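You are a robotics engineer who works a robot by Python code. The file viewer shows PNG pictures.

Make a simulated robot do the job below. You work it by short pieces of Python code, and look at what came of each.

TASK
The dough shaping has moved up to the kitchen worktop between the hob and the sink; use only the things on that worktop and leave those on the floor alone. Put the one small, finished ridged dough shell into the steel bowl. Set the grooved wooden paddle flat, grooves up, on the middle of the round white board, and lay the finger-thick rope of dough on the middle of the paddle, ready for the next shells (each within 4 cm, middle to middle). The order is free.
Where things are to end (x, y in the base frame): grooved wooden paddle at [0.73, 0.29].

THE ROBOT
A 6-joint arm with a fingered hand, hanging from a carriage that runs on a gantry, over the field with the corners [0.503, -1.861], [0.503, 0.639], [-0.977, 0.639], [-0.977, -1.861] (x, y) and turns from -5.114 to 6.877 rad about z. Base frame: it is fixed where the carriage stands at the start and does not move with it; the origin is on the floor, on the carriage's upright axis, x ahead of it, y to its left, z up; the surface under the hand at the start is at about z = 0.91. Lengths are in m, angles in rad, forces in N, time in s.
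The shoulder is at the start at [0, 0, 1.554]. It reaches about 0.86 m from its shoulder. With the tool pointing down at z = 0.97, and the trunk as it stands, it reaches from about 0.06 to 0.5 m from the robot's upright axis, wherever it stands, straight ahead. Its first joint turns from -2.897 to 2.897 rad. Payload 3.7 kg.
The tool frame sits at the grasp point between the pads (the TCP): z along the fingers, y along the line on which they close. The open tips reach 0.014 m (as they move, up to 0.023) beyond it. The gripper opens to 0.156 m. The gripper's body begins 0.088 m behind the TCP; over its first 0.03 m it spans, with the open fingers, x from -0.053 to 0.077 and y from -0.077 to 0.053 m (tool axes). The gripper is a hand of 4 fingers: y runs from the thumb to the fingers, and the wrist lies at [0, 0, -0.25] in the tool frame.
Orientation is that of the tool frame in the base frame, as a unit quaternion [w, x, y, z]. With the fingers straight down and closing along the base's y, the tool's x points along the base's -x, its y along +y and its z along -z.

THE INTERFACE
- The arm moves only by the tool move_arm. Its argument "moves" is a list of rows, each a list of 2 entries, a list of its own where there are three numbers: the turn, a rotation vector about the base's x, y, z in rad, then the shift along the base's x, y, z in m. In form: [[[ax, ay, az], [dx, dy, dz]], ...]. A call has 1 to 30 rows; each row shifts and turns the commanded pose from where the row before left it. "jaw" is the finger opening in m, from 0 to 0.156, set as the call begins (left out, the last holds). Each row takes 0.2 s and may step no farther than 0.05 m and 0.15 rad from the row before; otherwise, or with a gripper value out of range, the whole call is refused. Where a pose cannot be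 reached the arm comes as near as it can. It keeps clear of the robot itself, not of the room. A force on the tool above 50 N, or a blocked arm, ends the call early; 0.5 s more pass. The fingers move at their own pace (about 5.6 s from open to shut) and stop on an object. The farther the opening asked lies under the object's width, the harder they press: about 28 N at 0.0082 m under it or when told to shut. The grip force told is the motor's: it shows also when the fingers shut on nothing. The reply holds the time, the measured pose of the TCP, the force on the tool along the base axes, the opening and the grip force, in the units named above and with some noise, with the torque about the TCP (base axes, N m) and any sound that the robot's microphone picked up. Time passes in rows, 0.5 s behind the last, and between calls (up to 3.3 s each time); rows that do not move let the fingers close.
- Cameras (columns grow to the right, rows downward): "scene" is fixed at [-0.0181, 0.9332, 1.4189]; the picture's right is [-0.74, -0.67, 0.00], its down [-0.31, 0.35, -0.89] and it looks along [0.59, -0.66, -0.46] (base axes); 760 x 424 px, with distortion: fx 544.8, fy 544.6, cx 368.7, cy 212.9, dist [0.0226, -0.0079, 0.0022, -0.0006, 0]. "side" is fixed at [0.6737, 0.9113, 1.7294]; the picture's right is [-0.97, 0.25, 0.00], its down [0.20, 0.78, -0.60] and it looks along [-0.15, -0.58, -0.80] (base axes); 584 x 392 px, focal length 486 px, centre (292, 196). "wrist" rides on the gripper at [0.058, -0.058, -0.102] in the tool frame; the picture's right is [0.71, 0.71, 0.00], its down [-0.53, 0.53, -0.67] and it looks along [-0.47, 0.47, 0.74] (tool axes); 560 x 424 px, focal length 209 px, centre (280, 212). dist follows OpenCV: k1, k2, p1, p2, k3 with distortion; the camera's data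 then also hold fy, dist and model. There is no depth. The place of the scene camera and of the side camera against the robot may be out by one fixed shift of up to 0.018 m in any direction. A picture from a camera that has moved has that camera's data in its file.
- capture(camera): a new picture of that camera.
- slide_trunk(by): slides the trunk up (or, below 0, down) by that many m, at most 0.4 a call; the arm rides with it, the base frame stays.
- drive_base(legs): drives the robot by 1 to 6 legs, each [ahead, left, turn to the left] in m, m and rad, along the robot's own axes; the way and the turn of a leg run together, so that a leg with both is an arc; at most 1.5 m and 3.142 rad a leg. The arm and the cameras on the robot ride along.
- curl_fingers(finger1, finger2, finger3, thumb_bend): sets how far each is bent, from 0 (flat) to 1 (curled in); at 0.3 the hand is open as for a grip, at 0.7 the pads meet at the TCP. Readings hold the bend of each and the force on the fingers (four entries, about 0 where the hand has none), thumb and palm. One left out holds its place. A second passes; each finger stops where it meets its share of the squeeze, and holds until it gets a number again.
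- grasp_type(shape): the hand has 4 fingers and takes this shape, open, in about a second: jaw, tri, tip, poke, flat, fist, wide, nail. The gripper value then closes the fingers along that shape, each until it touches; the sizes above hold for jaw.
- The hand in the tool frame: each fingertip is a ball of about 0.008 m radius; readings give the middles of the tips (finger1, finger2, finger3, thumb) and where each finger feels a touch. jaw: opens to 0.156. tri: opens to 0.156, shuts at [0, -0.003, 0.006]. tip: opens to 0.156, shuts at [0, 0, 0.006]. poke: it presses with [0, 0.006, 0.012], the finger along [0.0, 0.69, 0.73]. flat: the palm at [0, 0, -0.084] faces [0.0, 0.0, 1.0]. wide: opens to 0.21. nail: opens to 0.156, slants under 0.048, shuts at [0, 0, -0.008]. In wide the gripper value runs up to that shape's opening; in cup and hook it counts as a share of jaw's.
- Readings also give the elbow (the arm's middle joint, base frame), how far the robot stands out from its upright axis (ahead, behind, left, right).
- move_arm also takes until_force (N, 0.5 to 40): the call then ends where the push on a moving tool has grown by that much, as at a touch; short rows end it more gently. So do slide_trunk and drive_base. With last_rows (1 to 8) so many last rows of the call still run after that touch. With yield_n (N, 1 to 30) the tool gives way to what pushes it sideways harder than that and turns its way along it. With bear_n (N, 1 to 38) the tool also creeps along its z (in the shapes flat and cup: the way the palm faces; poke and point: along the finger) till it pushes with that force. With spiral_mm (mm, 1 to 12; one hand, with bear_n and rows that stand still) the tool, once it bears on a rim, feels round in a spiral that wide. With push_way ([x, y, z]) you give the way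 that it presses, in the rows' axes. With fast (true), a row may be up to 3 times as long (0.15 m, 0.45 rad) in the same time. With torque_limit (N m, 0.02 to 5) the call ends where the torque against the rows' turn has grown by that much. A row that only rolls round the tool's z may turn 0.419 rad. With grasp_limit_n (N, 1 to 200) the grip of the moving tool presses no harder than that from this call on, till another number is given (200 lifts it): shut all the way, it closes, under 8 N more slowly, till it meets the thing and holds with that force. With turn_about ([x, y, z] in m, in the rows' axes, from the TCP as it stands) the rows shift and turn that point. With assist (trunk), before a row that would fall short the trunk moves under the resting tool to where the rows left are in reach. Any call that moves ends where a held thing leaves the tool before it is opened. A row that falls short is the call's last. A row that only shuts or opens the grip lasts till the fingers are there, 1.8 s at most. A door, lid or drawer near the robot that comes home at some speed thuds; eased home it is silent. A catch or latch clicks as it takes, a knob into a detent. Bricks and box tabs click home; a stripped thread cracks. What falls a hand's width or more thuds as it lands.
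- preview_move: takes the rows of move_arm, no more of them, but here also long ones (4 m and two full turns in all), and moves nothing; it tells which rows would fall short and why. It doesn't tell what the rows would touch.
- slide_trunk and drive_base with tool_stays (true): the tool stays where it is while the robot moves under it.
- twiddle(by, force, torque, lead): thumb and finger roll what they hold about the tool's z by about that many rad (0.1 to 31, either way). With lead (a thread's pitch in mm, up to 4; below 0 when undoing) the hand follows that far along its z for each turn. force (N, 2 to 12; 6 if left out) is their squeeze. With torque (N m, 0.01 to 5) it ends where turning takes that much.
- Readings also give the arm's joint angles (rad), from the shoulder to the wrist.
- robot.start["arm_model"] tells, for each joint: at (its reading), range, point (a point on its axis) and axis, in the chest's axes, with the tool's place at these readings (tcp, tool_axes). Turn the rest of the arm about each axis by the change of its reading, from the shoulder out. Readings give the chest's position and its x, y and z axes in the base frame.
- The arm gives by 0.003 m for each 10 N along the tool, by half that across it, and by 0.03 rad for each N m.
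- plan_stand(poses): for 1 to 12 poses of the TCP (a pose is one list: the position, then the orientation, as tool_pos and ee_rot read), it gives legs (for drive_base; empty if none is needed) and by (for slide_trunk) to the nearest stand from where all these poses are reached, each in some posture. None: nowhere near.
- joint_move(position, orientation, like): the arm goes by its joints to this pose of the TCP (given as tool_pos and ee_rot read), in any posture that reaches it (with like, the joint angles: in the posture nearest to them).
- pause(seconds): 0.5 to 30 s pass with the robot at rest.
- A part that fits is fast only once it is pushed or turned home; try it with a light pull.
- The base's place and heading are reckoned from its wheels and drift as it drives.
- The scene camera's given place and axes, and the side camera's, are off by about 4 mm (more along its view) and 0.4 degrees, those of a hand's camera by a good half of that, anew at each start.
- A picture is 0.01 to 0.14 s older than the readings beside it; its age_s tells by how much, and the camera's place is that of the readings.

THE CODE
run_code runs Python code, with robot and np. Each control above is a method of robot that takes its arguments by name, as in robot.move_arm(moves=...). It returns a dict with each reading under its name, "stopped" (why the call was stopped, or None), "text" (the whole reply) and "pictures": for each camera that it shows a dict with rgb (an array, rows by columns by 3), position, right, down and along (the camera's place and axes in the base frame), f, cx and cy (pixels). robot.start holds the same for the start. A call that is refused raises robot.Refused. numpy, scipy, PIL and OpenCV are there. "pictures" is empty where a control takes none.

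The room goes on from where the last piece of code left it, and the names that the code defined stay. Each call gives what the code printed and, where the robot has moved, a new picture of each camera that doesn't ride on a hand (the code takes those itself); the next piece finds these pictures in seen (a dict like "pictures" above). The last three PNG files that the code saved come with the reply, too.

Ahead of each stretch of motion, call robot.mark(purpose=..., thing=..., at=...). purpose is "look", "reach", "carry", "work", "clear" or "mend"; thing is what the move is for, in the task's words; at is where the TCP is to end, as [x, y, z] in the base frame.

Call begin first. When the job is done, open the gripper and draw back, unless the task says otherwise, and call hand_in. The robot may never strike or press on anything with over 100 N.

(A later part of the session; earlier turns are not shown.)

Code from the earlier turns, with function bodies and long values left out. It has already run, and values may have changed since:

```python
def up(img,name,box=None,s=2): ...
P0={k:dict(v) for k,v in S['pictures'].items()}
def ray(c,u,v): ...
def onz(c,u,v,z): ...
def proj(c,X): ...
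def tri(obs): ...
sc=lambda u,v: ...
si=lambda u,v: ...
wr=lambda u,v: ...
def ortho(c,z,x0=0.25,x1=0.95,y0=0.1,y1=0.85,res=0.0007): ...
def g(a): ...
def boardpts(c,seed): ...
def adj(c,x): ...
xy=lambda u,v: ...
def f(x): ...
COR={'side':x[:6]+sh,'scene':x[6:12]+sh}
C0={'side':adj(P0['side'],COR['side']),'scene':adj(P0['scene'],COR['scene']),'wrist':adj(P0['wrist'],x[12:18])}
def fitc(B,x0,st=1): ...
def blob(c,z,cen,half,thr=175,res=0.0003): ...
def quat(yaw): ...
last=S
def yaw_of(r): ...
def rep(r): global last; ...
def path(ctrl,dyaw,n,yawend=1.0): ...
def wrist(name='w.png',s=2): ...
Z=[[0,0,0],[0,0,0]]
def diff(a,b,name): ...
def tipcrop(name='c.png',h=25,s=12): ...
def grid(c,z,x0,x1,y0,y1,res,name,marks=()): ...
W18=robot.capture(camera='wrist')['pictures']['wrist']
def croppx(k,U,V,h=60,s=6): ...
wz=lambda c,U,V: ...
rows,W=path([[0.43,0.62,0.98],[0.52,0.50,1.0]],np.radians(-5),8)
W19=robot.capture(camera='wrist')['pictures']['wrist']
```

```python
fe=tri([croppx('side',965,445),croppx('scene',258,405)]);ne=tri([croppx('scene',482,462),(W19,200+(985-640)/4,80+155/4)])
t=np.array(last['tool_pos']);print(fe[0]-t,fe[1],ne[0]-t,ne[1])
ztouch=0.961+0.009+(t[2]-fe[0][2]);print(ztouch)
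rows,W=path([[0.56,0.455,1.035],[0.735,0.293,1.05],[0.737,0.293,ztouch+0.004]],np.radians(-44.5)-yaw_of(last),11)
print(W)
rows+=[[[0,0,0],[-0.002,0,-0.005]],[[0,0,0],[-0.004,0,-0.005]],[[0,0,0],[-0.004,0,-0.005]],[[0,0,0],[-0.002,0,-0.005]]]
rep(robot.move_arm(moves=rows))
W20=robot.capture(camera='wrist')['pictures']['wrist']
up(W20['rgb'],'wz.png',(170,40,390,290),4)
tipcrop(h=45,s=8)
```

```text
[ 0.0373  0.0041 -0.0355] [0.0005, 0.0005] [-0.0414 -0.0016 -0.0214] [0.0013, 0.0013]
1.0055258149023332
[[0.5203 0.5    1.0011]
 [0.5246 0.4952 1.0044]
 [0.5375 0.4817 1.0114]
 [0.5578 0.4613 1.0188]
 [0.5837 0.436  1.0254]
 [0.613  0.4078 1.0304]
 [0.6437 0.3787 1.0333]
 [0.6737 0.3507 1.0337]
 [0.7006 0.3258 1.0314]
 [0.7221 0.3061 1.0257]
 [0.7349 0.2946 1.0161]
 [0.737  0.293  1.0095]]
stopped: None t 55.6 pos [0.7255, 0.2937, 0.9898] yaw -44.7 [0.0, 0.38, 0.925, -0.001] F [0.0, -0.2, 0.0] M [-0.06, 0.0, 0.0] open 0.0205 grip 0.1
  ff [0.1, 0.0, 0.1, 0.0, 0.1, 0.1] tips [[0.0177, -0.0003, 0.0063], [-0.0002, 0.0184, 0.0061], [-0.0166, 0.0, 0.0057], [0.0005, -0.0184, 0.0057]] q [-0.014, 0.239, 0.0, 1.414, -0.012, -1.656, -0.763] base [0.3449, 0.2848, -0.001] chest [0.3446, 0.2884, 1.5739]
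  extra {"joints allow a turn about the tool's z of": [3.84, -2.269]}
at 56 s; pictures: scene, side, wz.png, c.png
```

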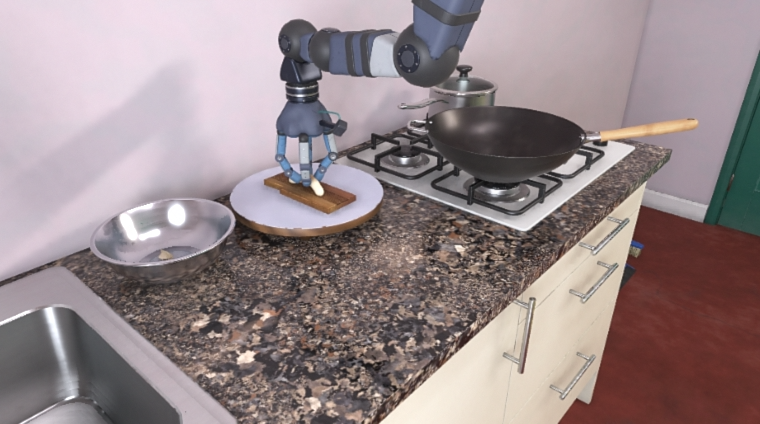

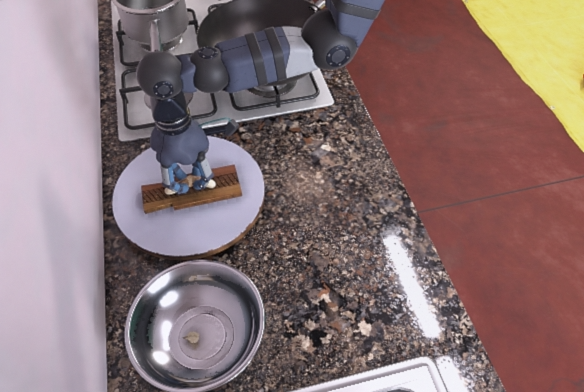

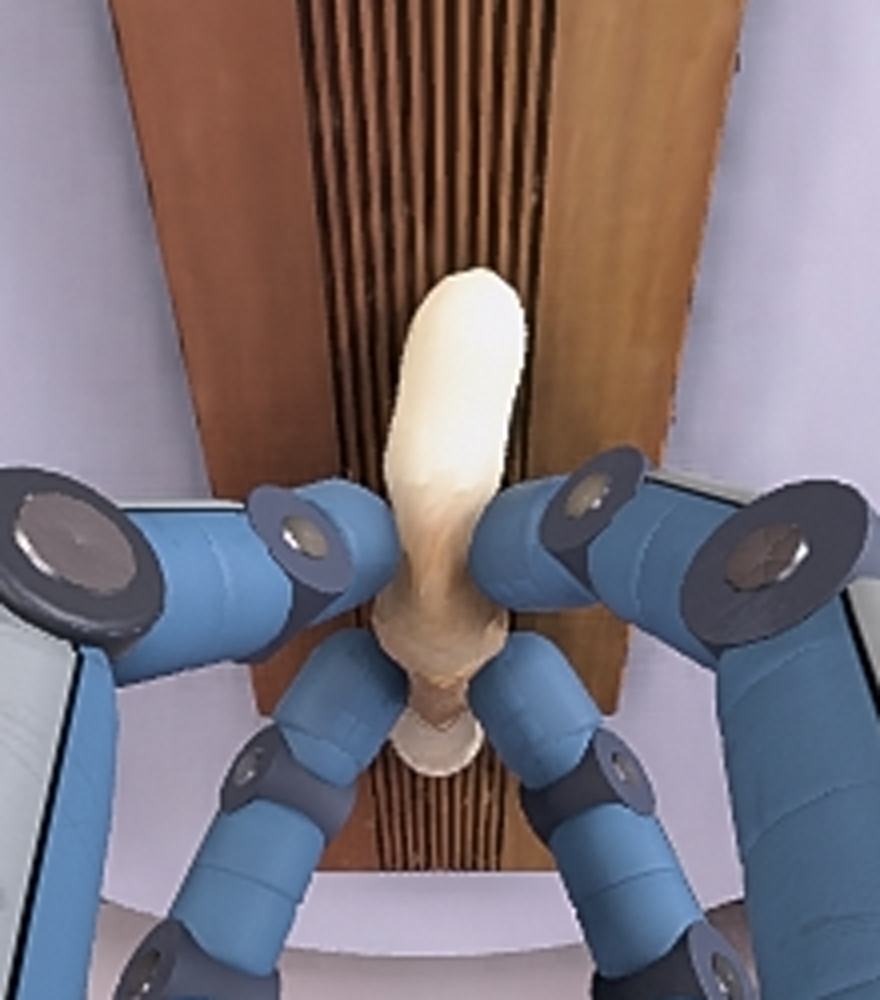

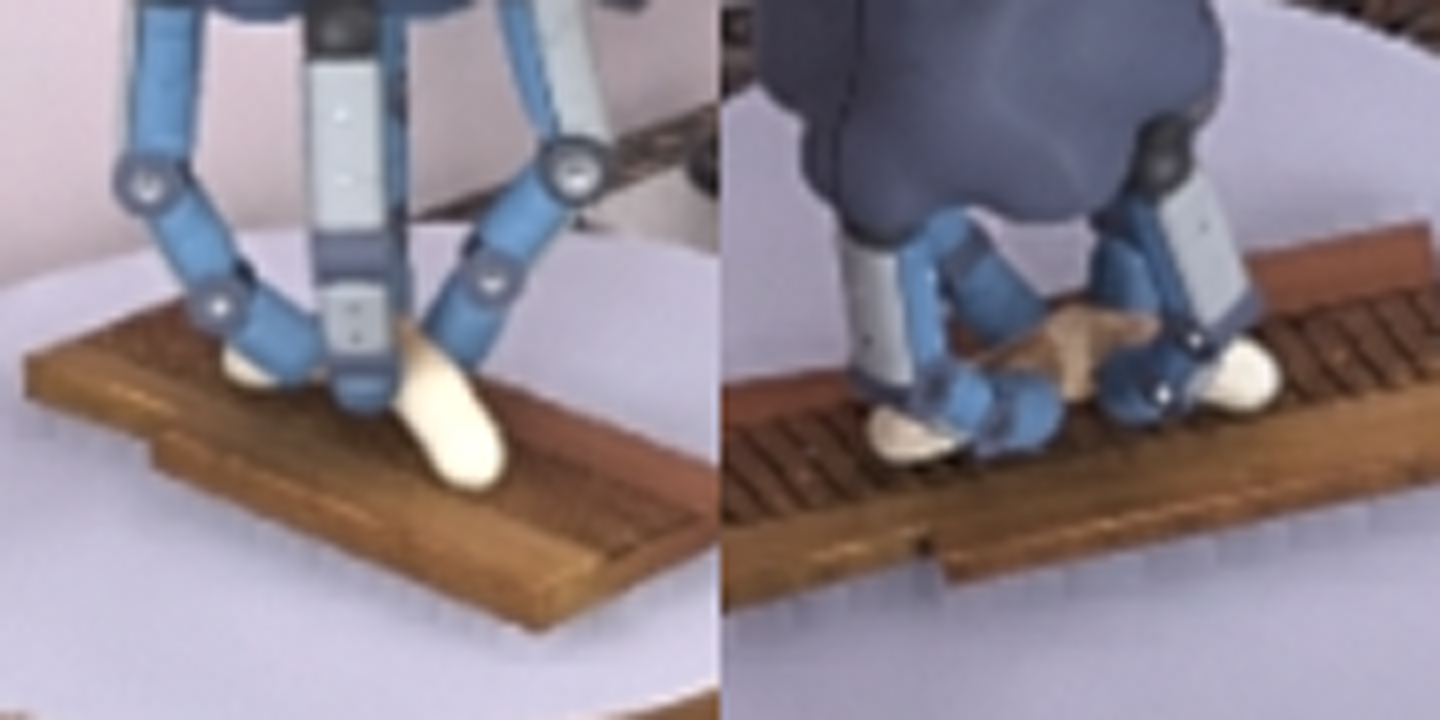

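```python
rep(robot.move_arm(moves=[[[0,0,0],[0.0004,0,-d]] for d in(.003,.004,.003,.0015)],until_force=3))
robot.mark(purpose='clear',thing='rope of dough',at=[0.62,0.30,1.07])
rep(robot.move_arm(moves=[Z],jaw=0.052))
W21=robot.capture(camera='wrist')['pictures']['wrist']
up(W21['rgb'],'wz.png',(170,40,390,290),4)
tipcrop(h=45,s=8)
```

```text
stopped: None t 56.7 pos [0.7275, 0.2943, 0.9783] yaw -44.7 [-0.001, 0.38, 0.925, -0.002] F [0.2, 0.0, 0.7] M [-0.02, -0.01, 0.02] open 0.0205 grip 0.0
  ff [0.1, 0.0, 0.1, 0.0, 0.0, 0.0] tips [[0.0177, -0.0003, 0.0063], [-0.0002, 0.0184, 0.0061], [-0.0166, 0.0, 0.0057], [0.0005, -0.0184, 0.0057]] q [-0.01, 0.248, 0.0, 1.358, -0.026, -1.611, -0.752] base [0.3449, 0.2848, -0.001] chest [0.3446, 0.2884, 1.5739]
  extra {"joints allow a turn about the tool's z of": [4.014, -2.618]}
stopped: None t 57.7 pos [0.7273, 0.2943, 0.9779] yaw -44.7 [-0.001, 0.38, 0.925, -0.002] F [-1.1, -0.3, 0.1] M [0.01, -0.04, 0.0] open 0.0526 grip 0.0
  ff [0.0, 0.0, 0.0, 0.1, 0.0, 0.0] tips [[0.0333, 0.0, 0.0064], [-0.0004, 0.0342, 0.0057], [-0.0345, -0.0002, 0.0065], [-0.0006, -0.0337, 0.0056]] q [-0.012, 0.248, 0.0, 1.358, -0.024, -1.609, -0.754] base [0.3449, 0.2848, -0.001] chest [0.3446, 0.2884, 1.5738]
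  extra {'mean force': [-0.21, 0.15, 0.56], "joints allow a turn about the tool's z of": [4.014, -2.618]}
at 58 s; pictures: scene, side, wz.png, c.png
```

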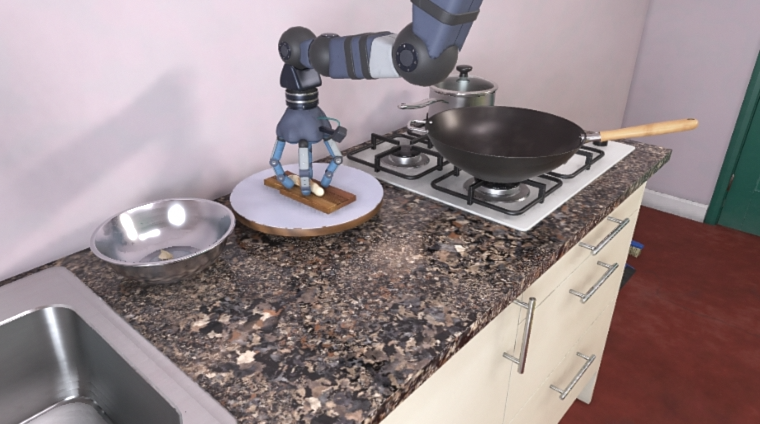

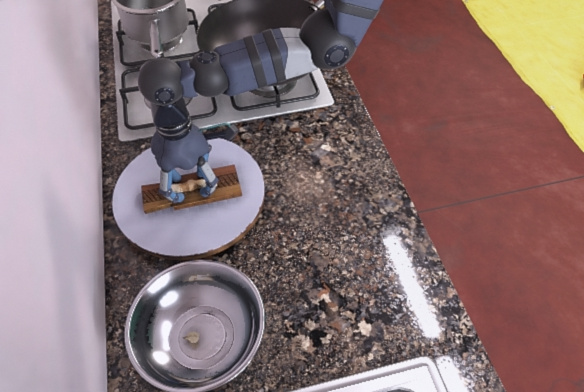

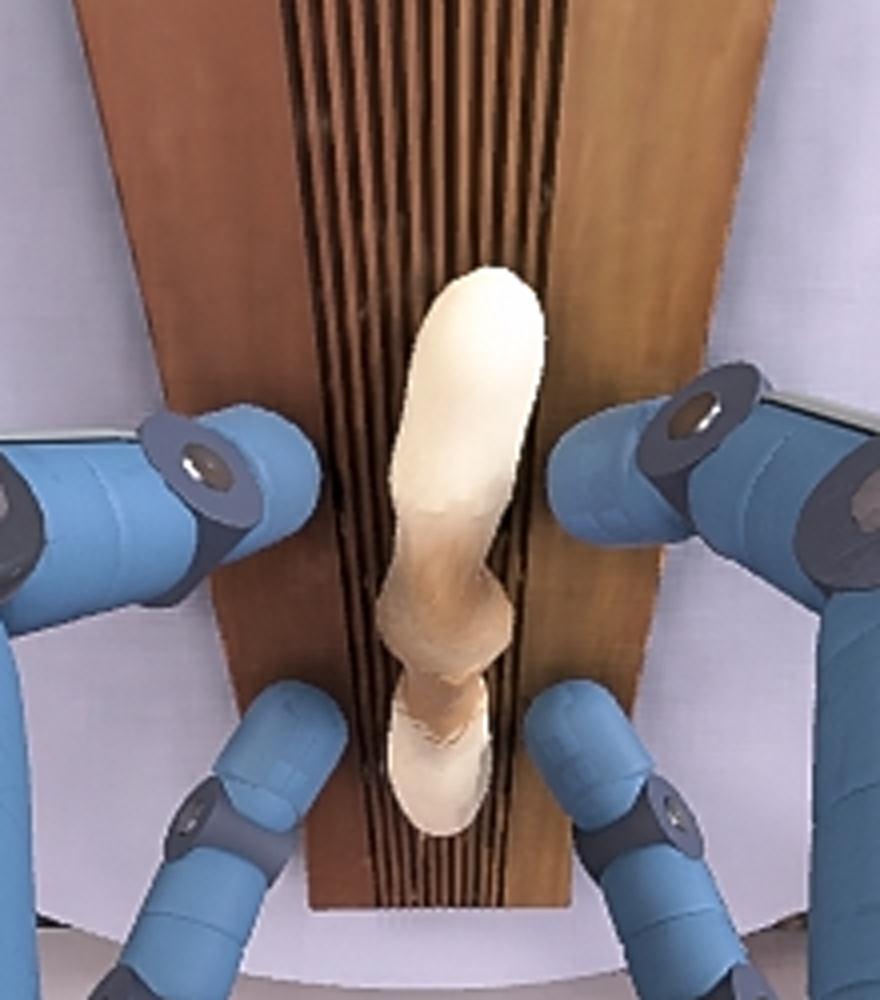

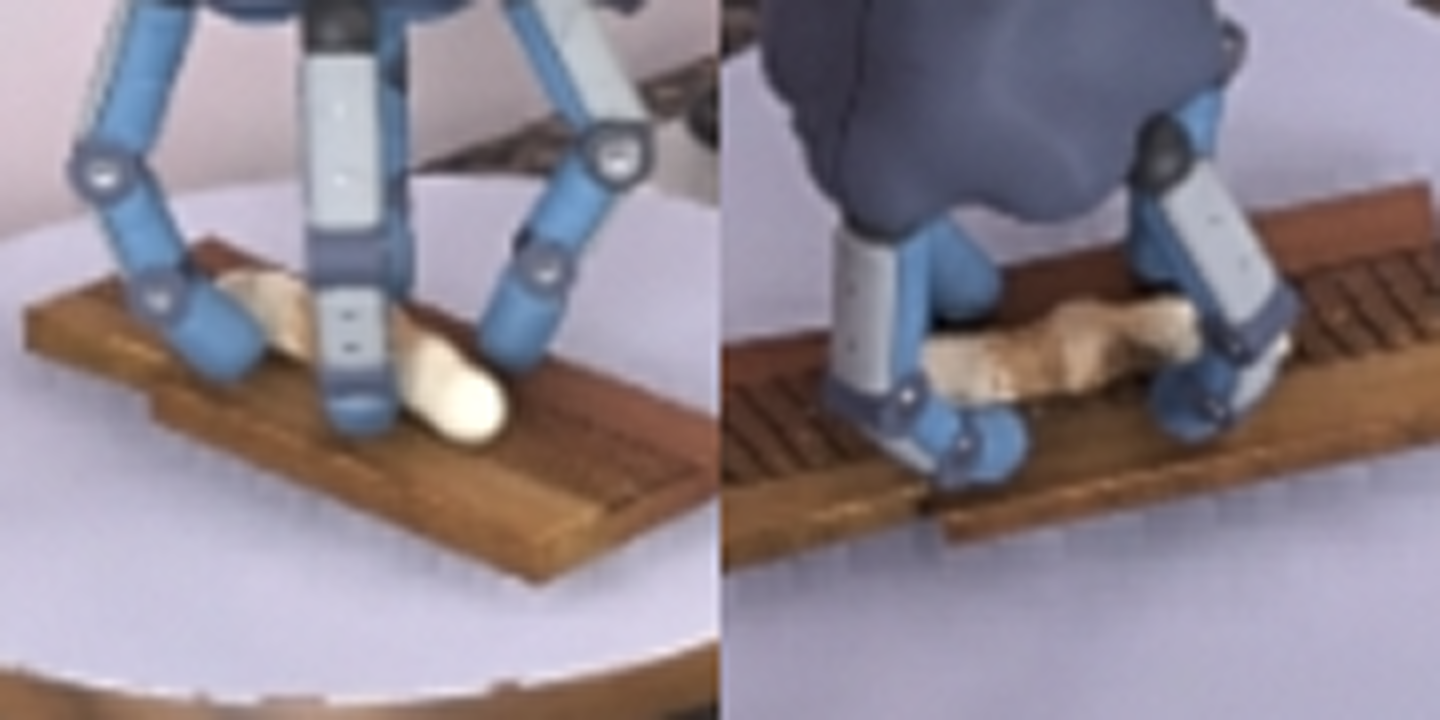

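```python
robot.mark(purpose='clear',thing='rope of dough',at=[0.59,0.295,1.06])
rows,W=path([[0.7273,0.2943,1.05],[0.70,0.295,1.06],[0.59,0.295,1.06]],0,12)
pv=robot.preview_move(moves=rows);print(pv['text'])
rep(robot.move_arm(moves=rows,jaw=0.11))
W22=wrist()
Cn={k:adj(robot.capture(camera=k)['pictures'][k],COR[k]) for k in('scene','side')}
grid(Cn['side'],.965,.56,.91,.11,.46,.0004,'a.png',[(.73,.29)])
diff(Cn['side']['rgb'],P0['side']['rgb'],'b.png')
```

```text
every row is in reach
fingertips at the last pose, as now bent (base frame): [[0.566, 0.318, 1.054], [0.614, 0.318, 1.054], [0.614, 0.27, 1.054], [0.566, 0.27, 1.055]]
stopped: None t 60.6 pos [0.5913, 0.2944, 1.0588] yaw -44.7 [0.0, 0.38, 0.925, -0.001] F [-0.6, 0.5, -0.1] M [0.01, -0.01, 0.04] open 0.1075 grip 0.0
  ff [0.1, 0.0, 0.0, 0.0, 0.0, 0.0] tips [[0.062, 0.0005, 0.0059], [0.0004, 0.0617, 0.0068], [-0.0623, 0.0, 0.0067], [-0.0004, -0.0629, 0.0057]] q [-0.026, -0.134, 0.0, 2.126, -0.003, -1.993, -0.761] base [0.3449, 0.2848, -0.001] chest [0.3446, 0.2884, 1.5738]
  extra {"joints allow a turn about the tool's z of": [3.665, -2.269]}
at 61 s; pictures: scene, side, w.png, a.png, b.png
```

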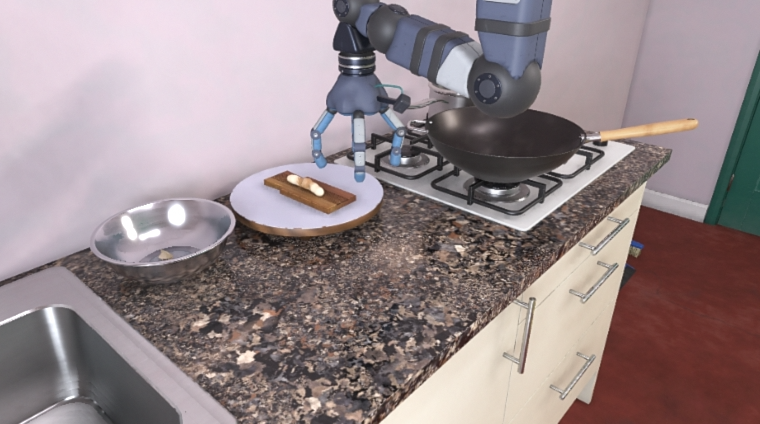

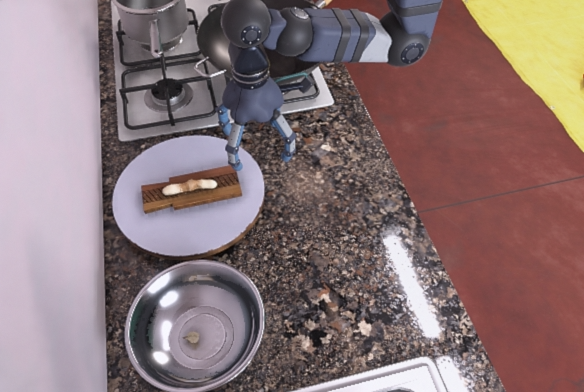

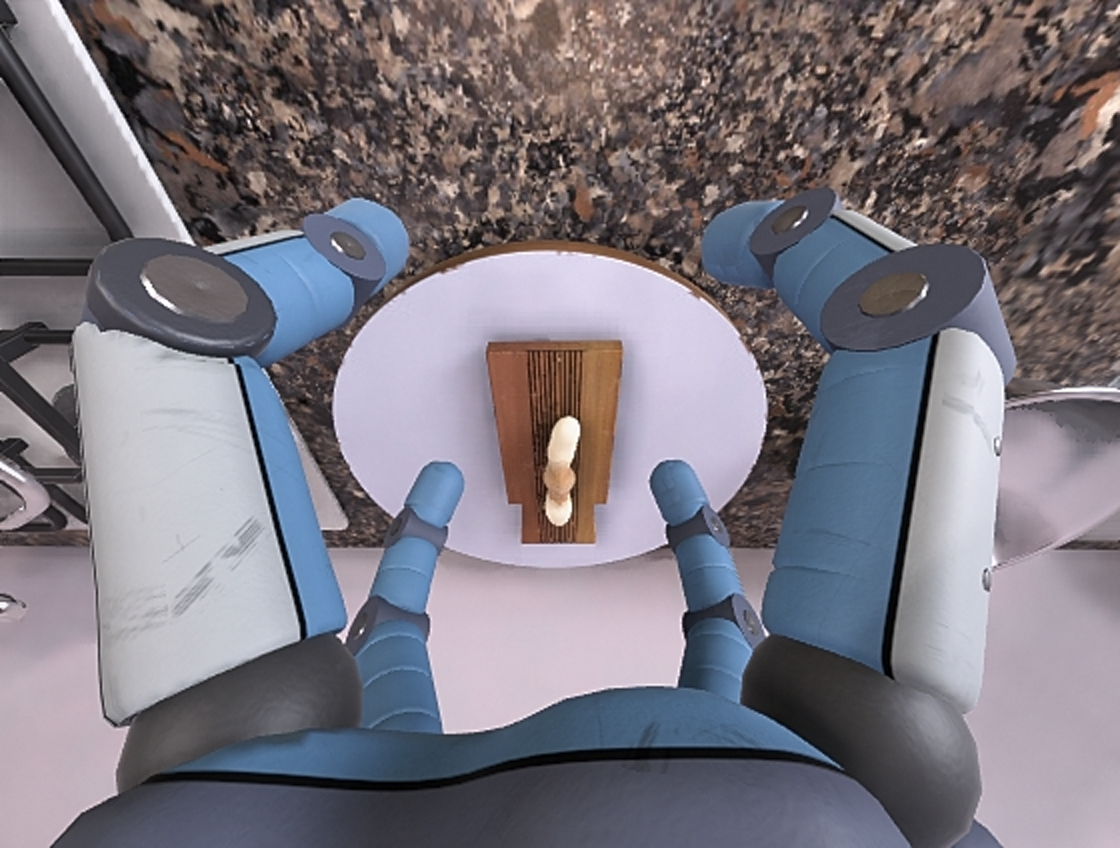

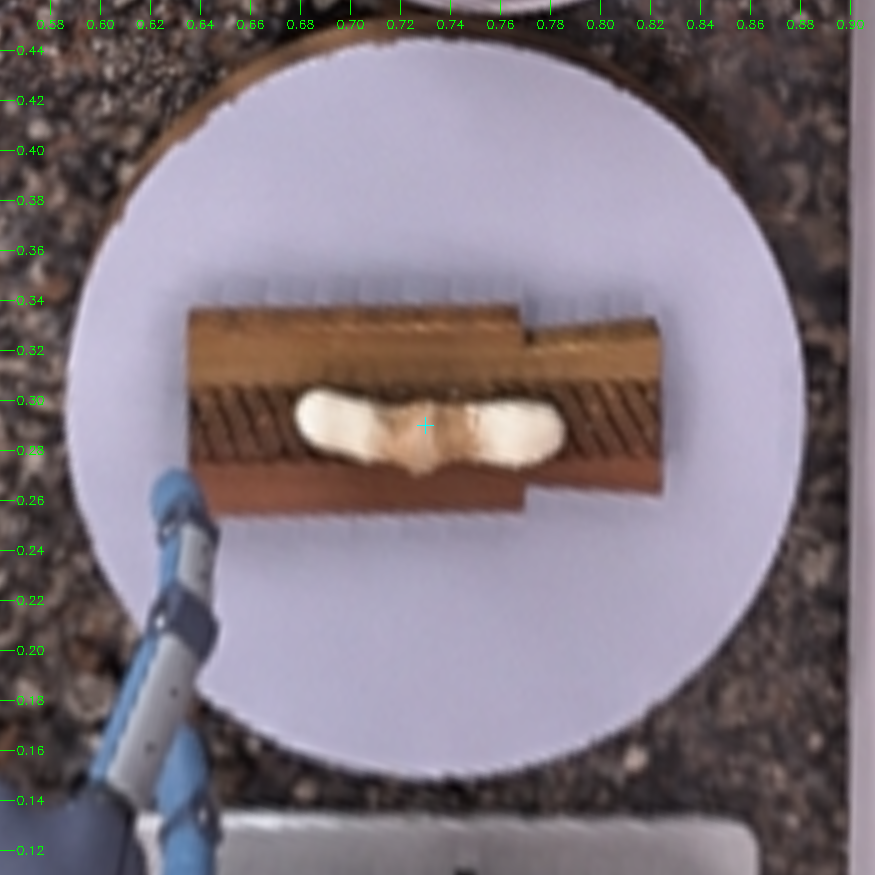

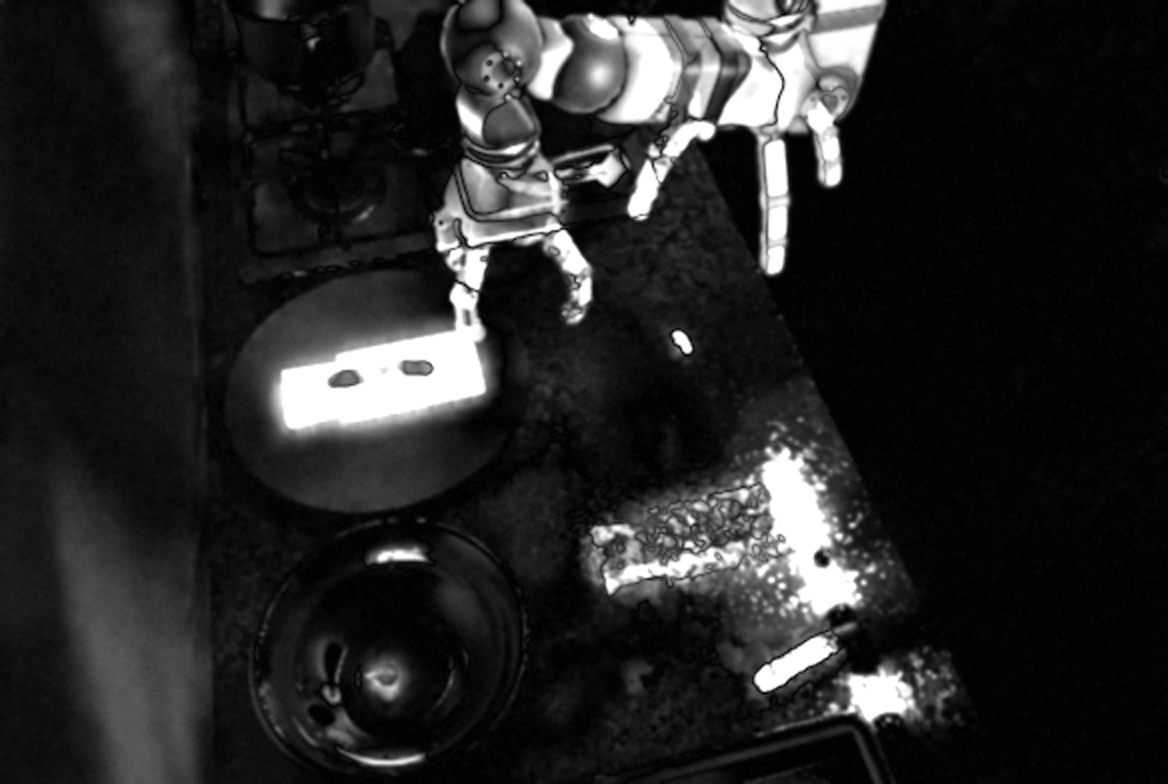

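Request:
hand_in()

```text
Handed in.
```

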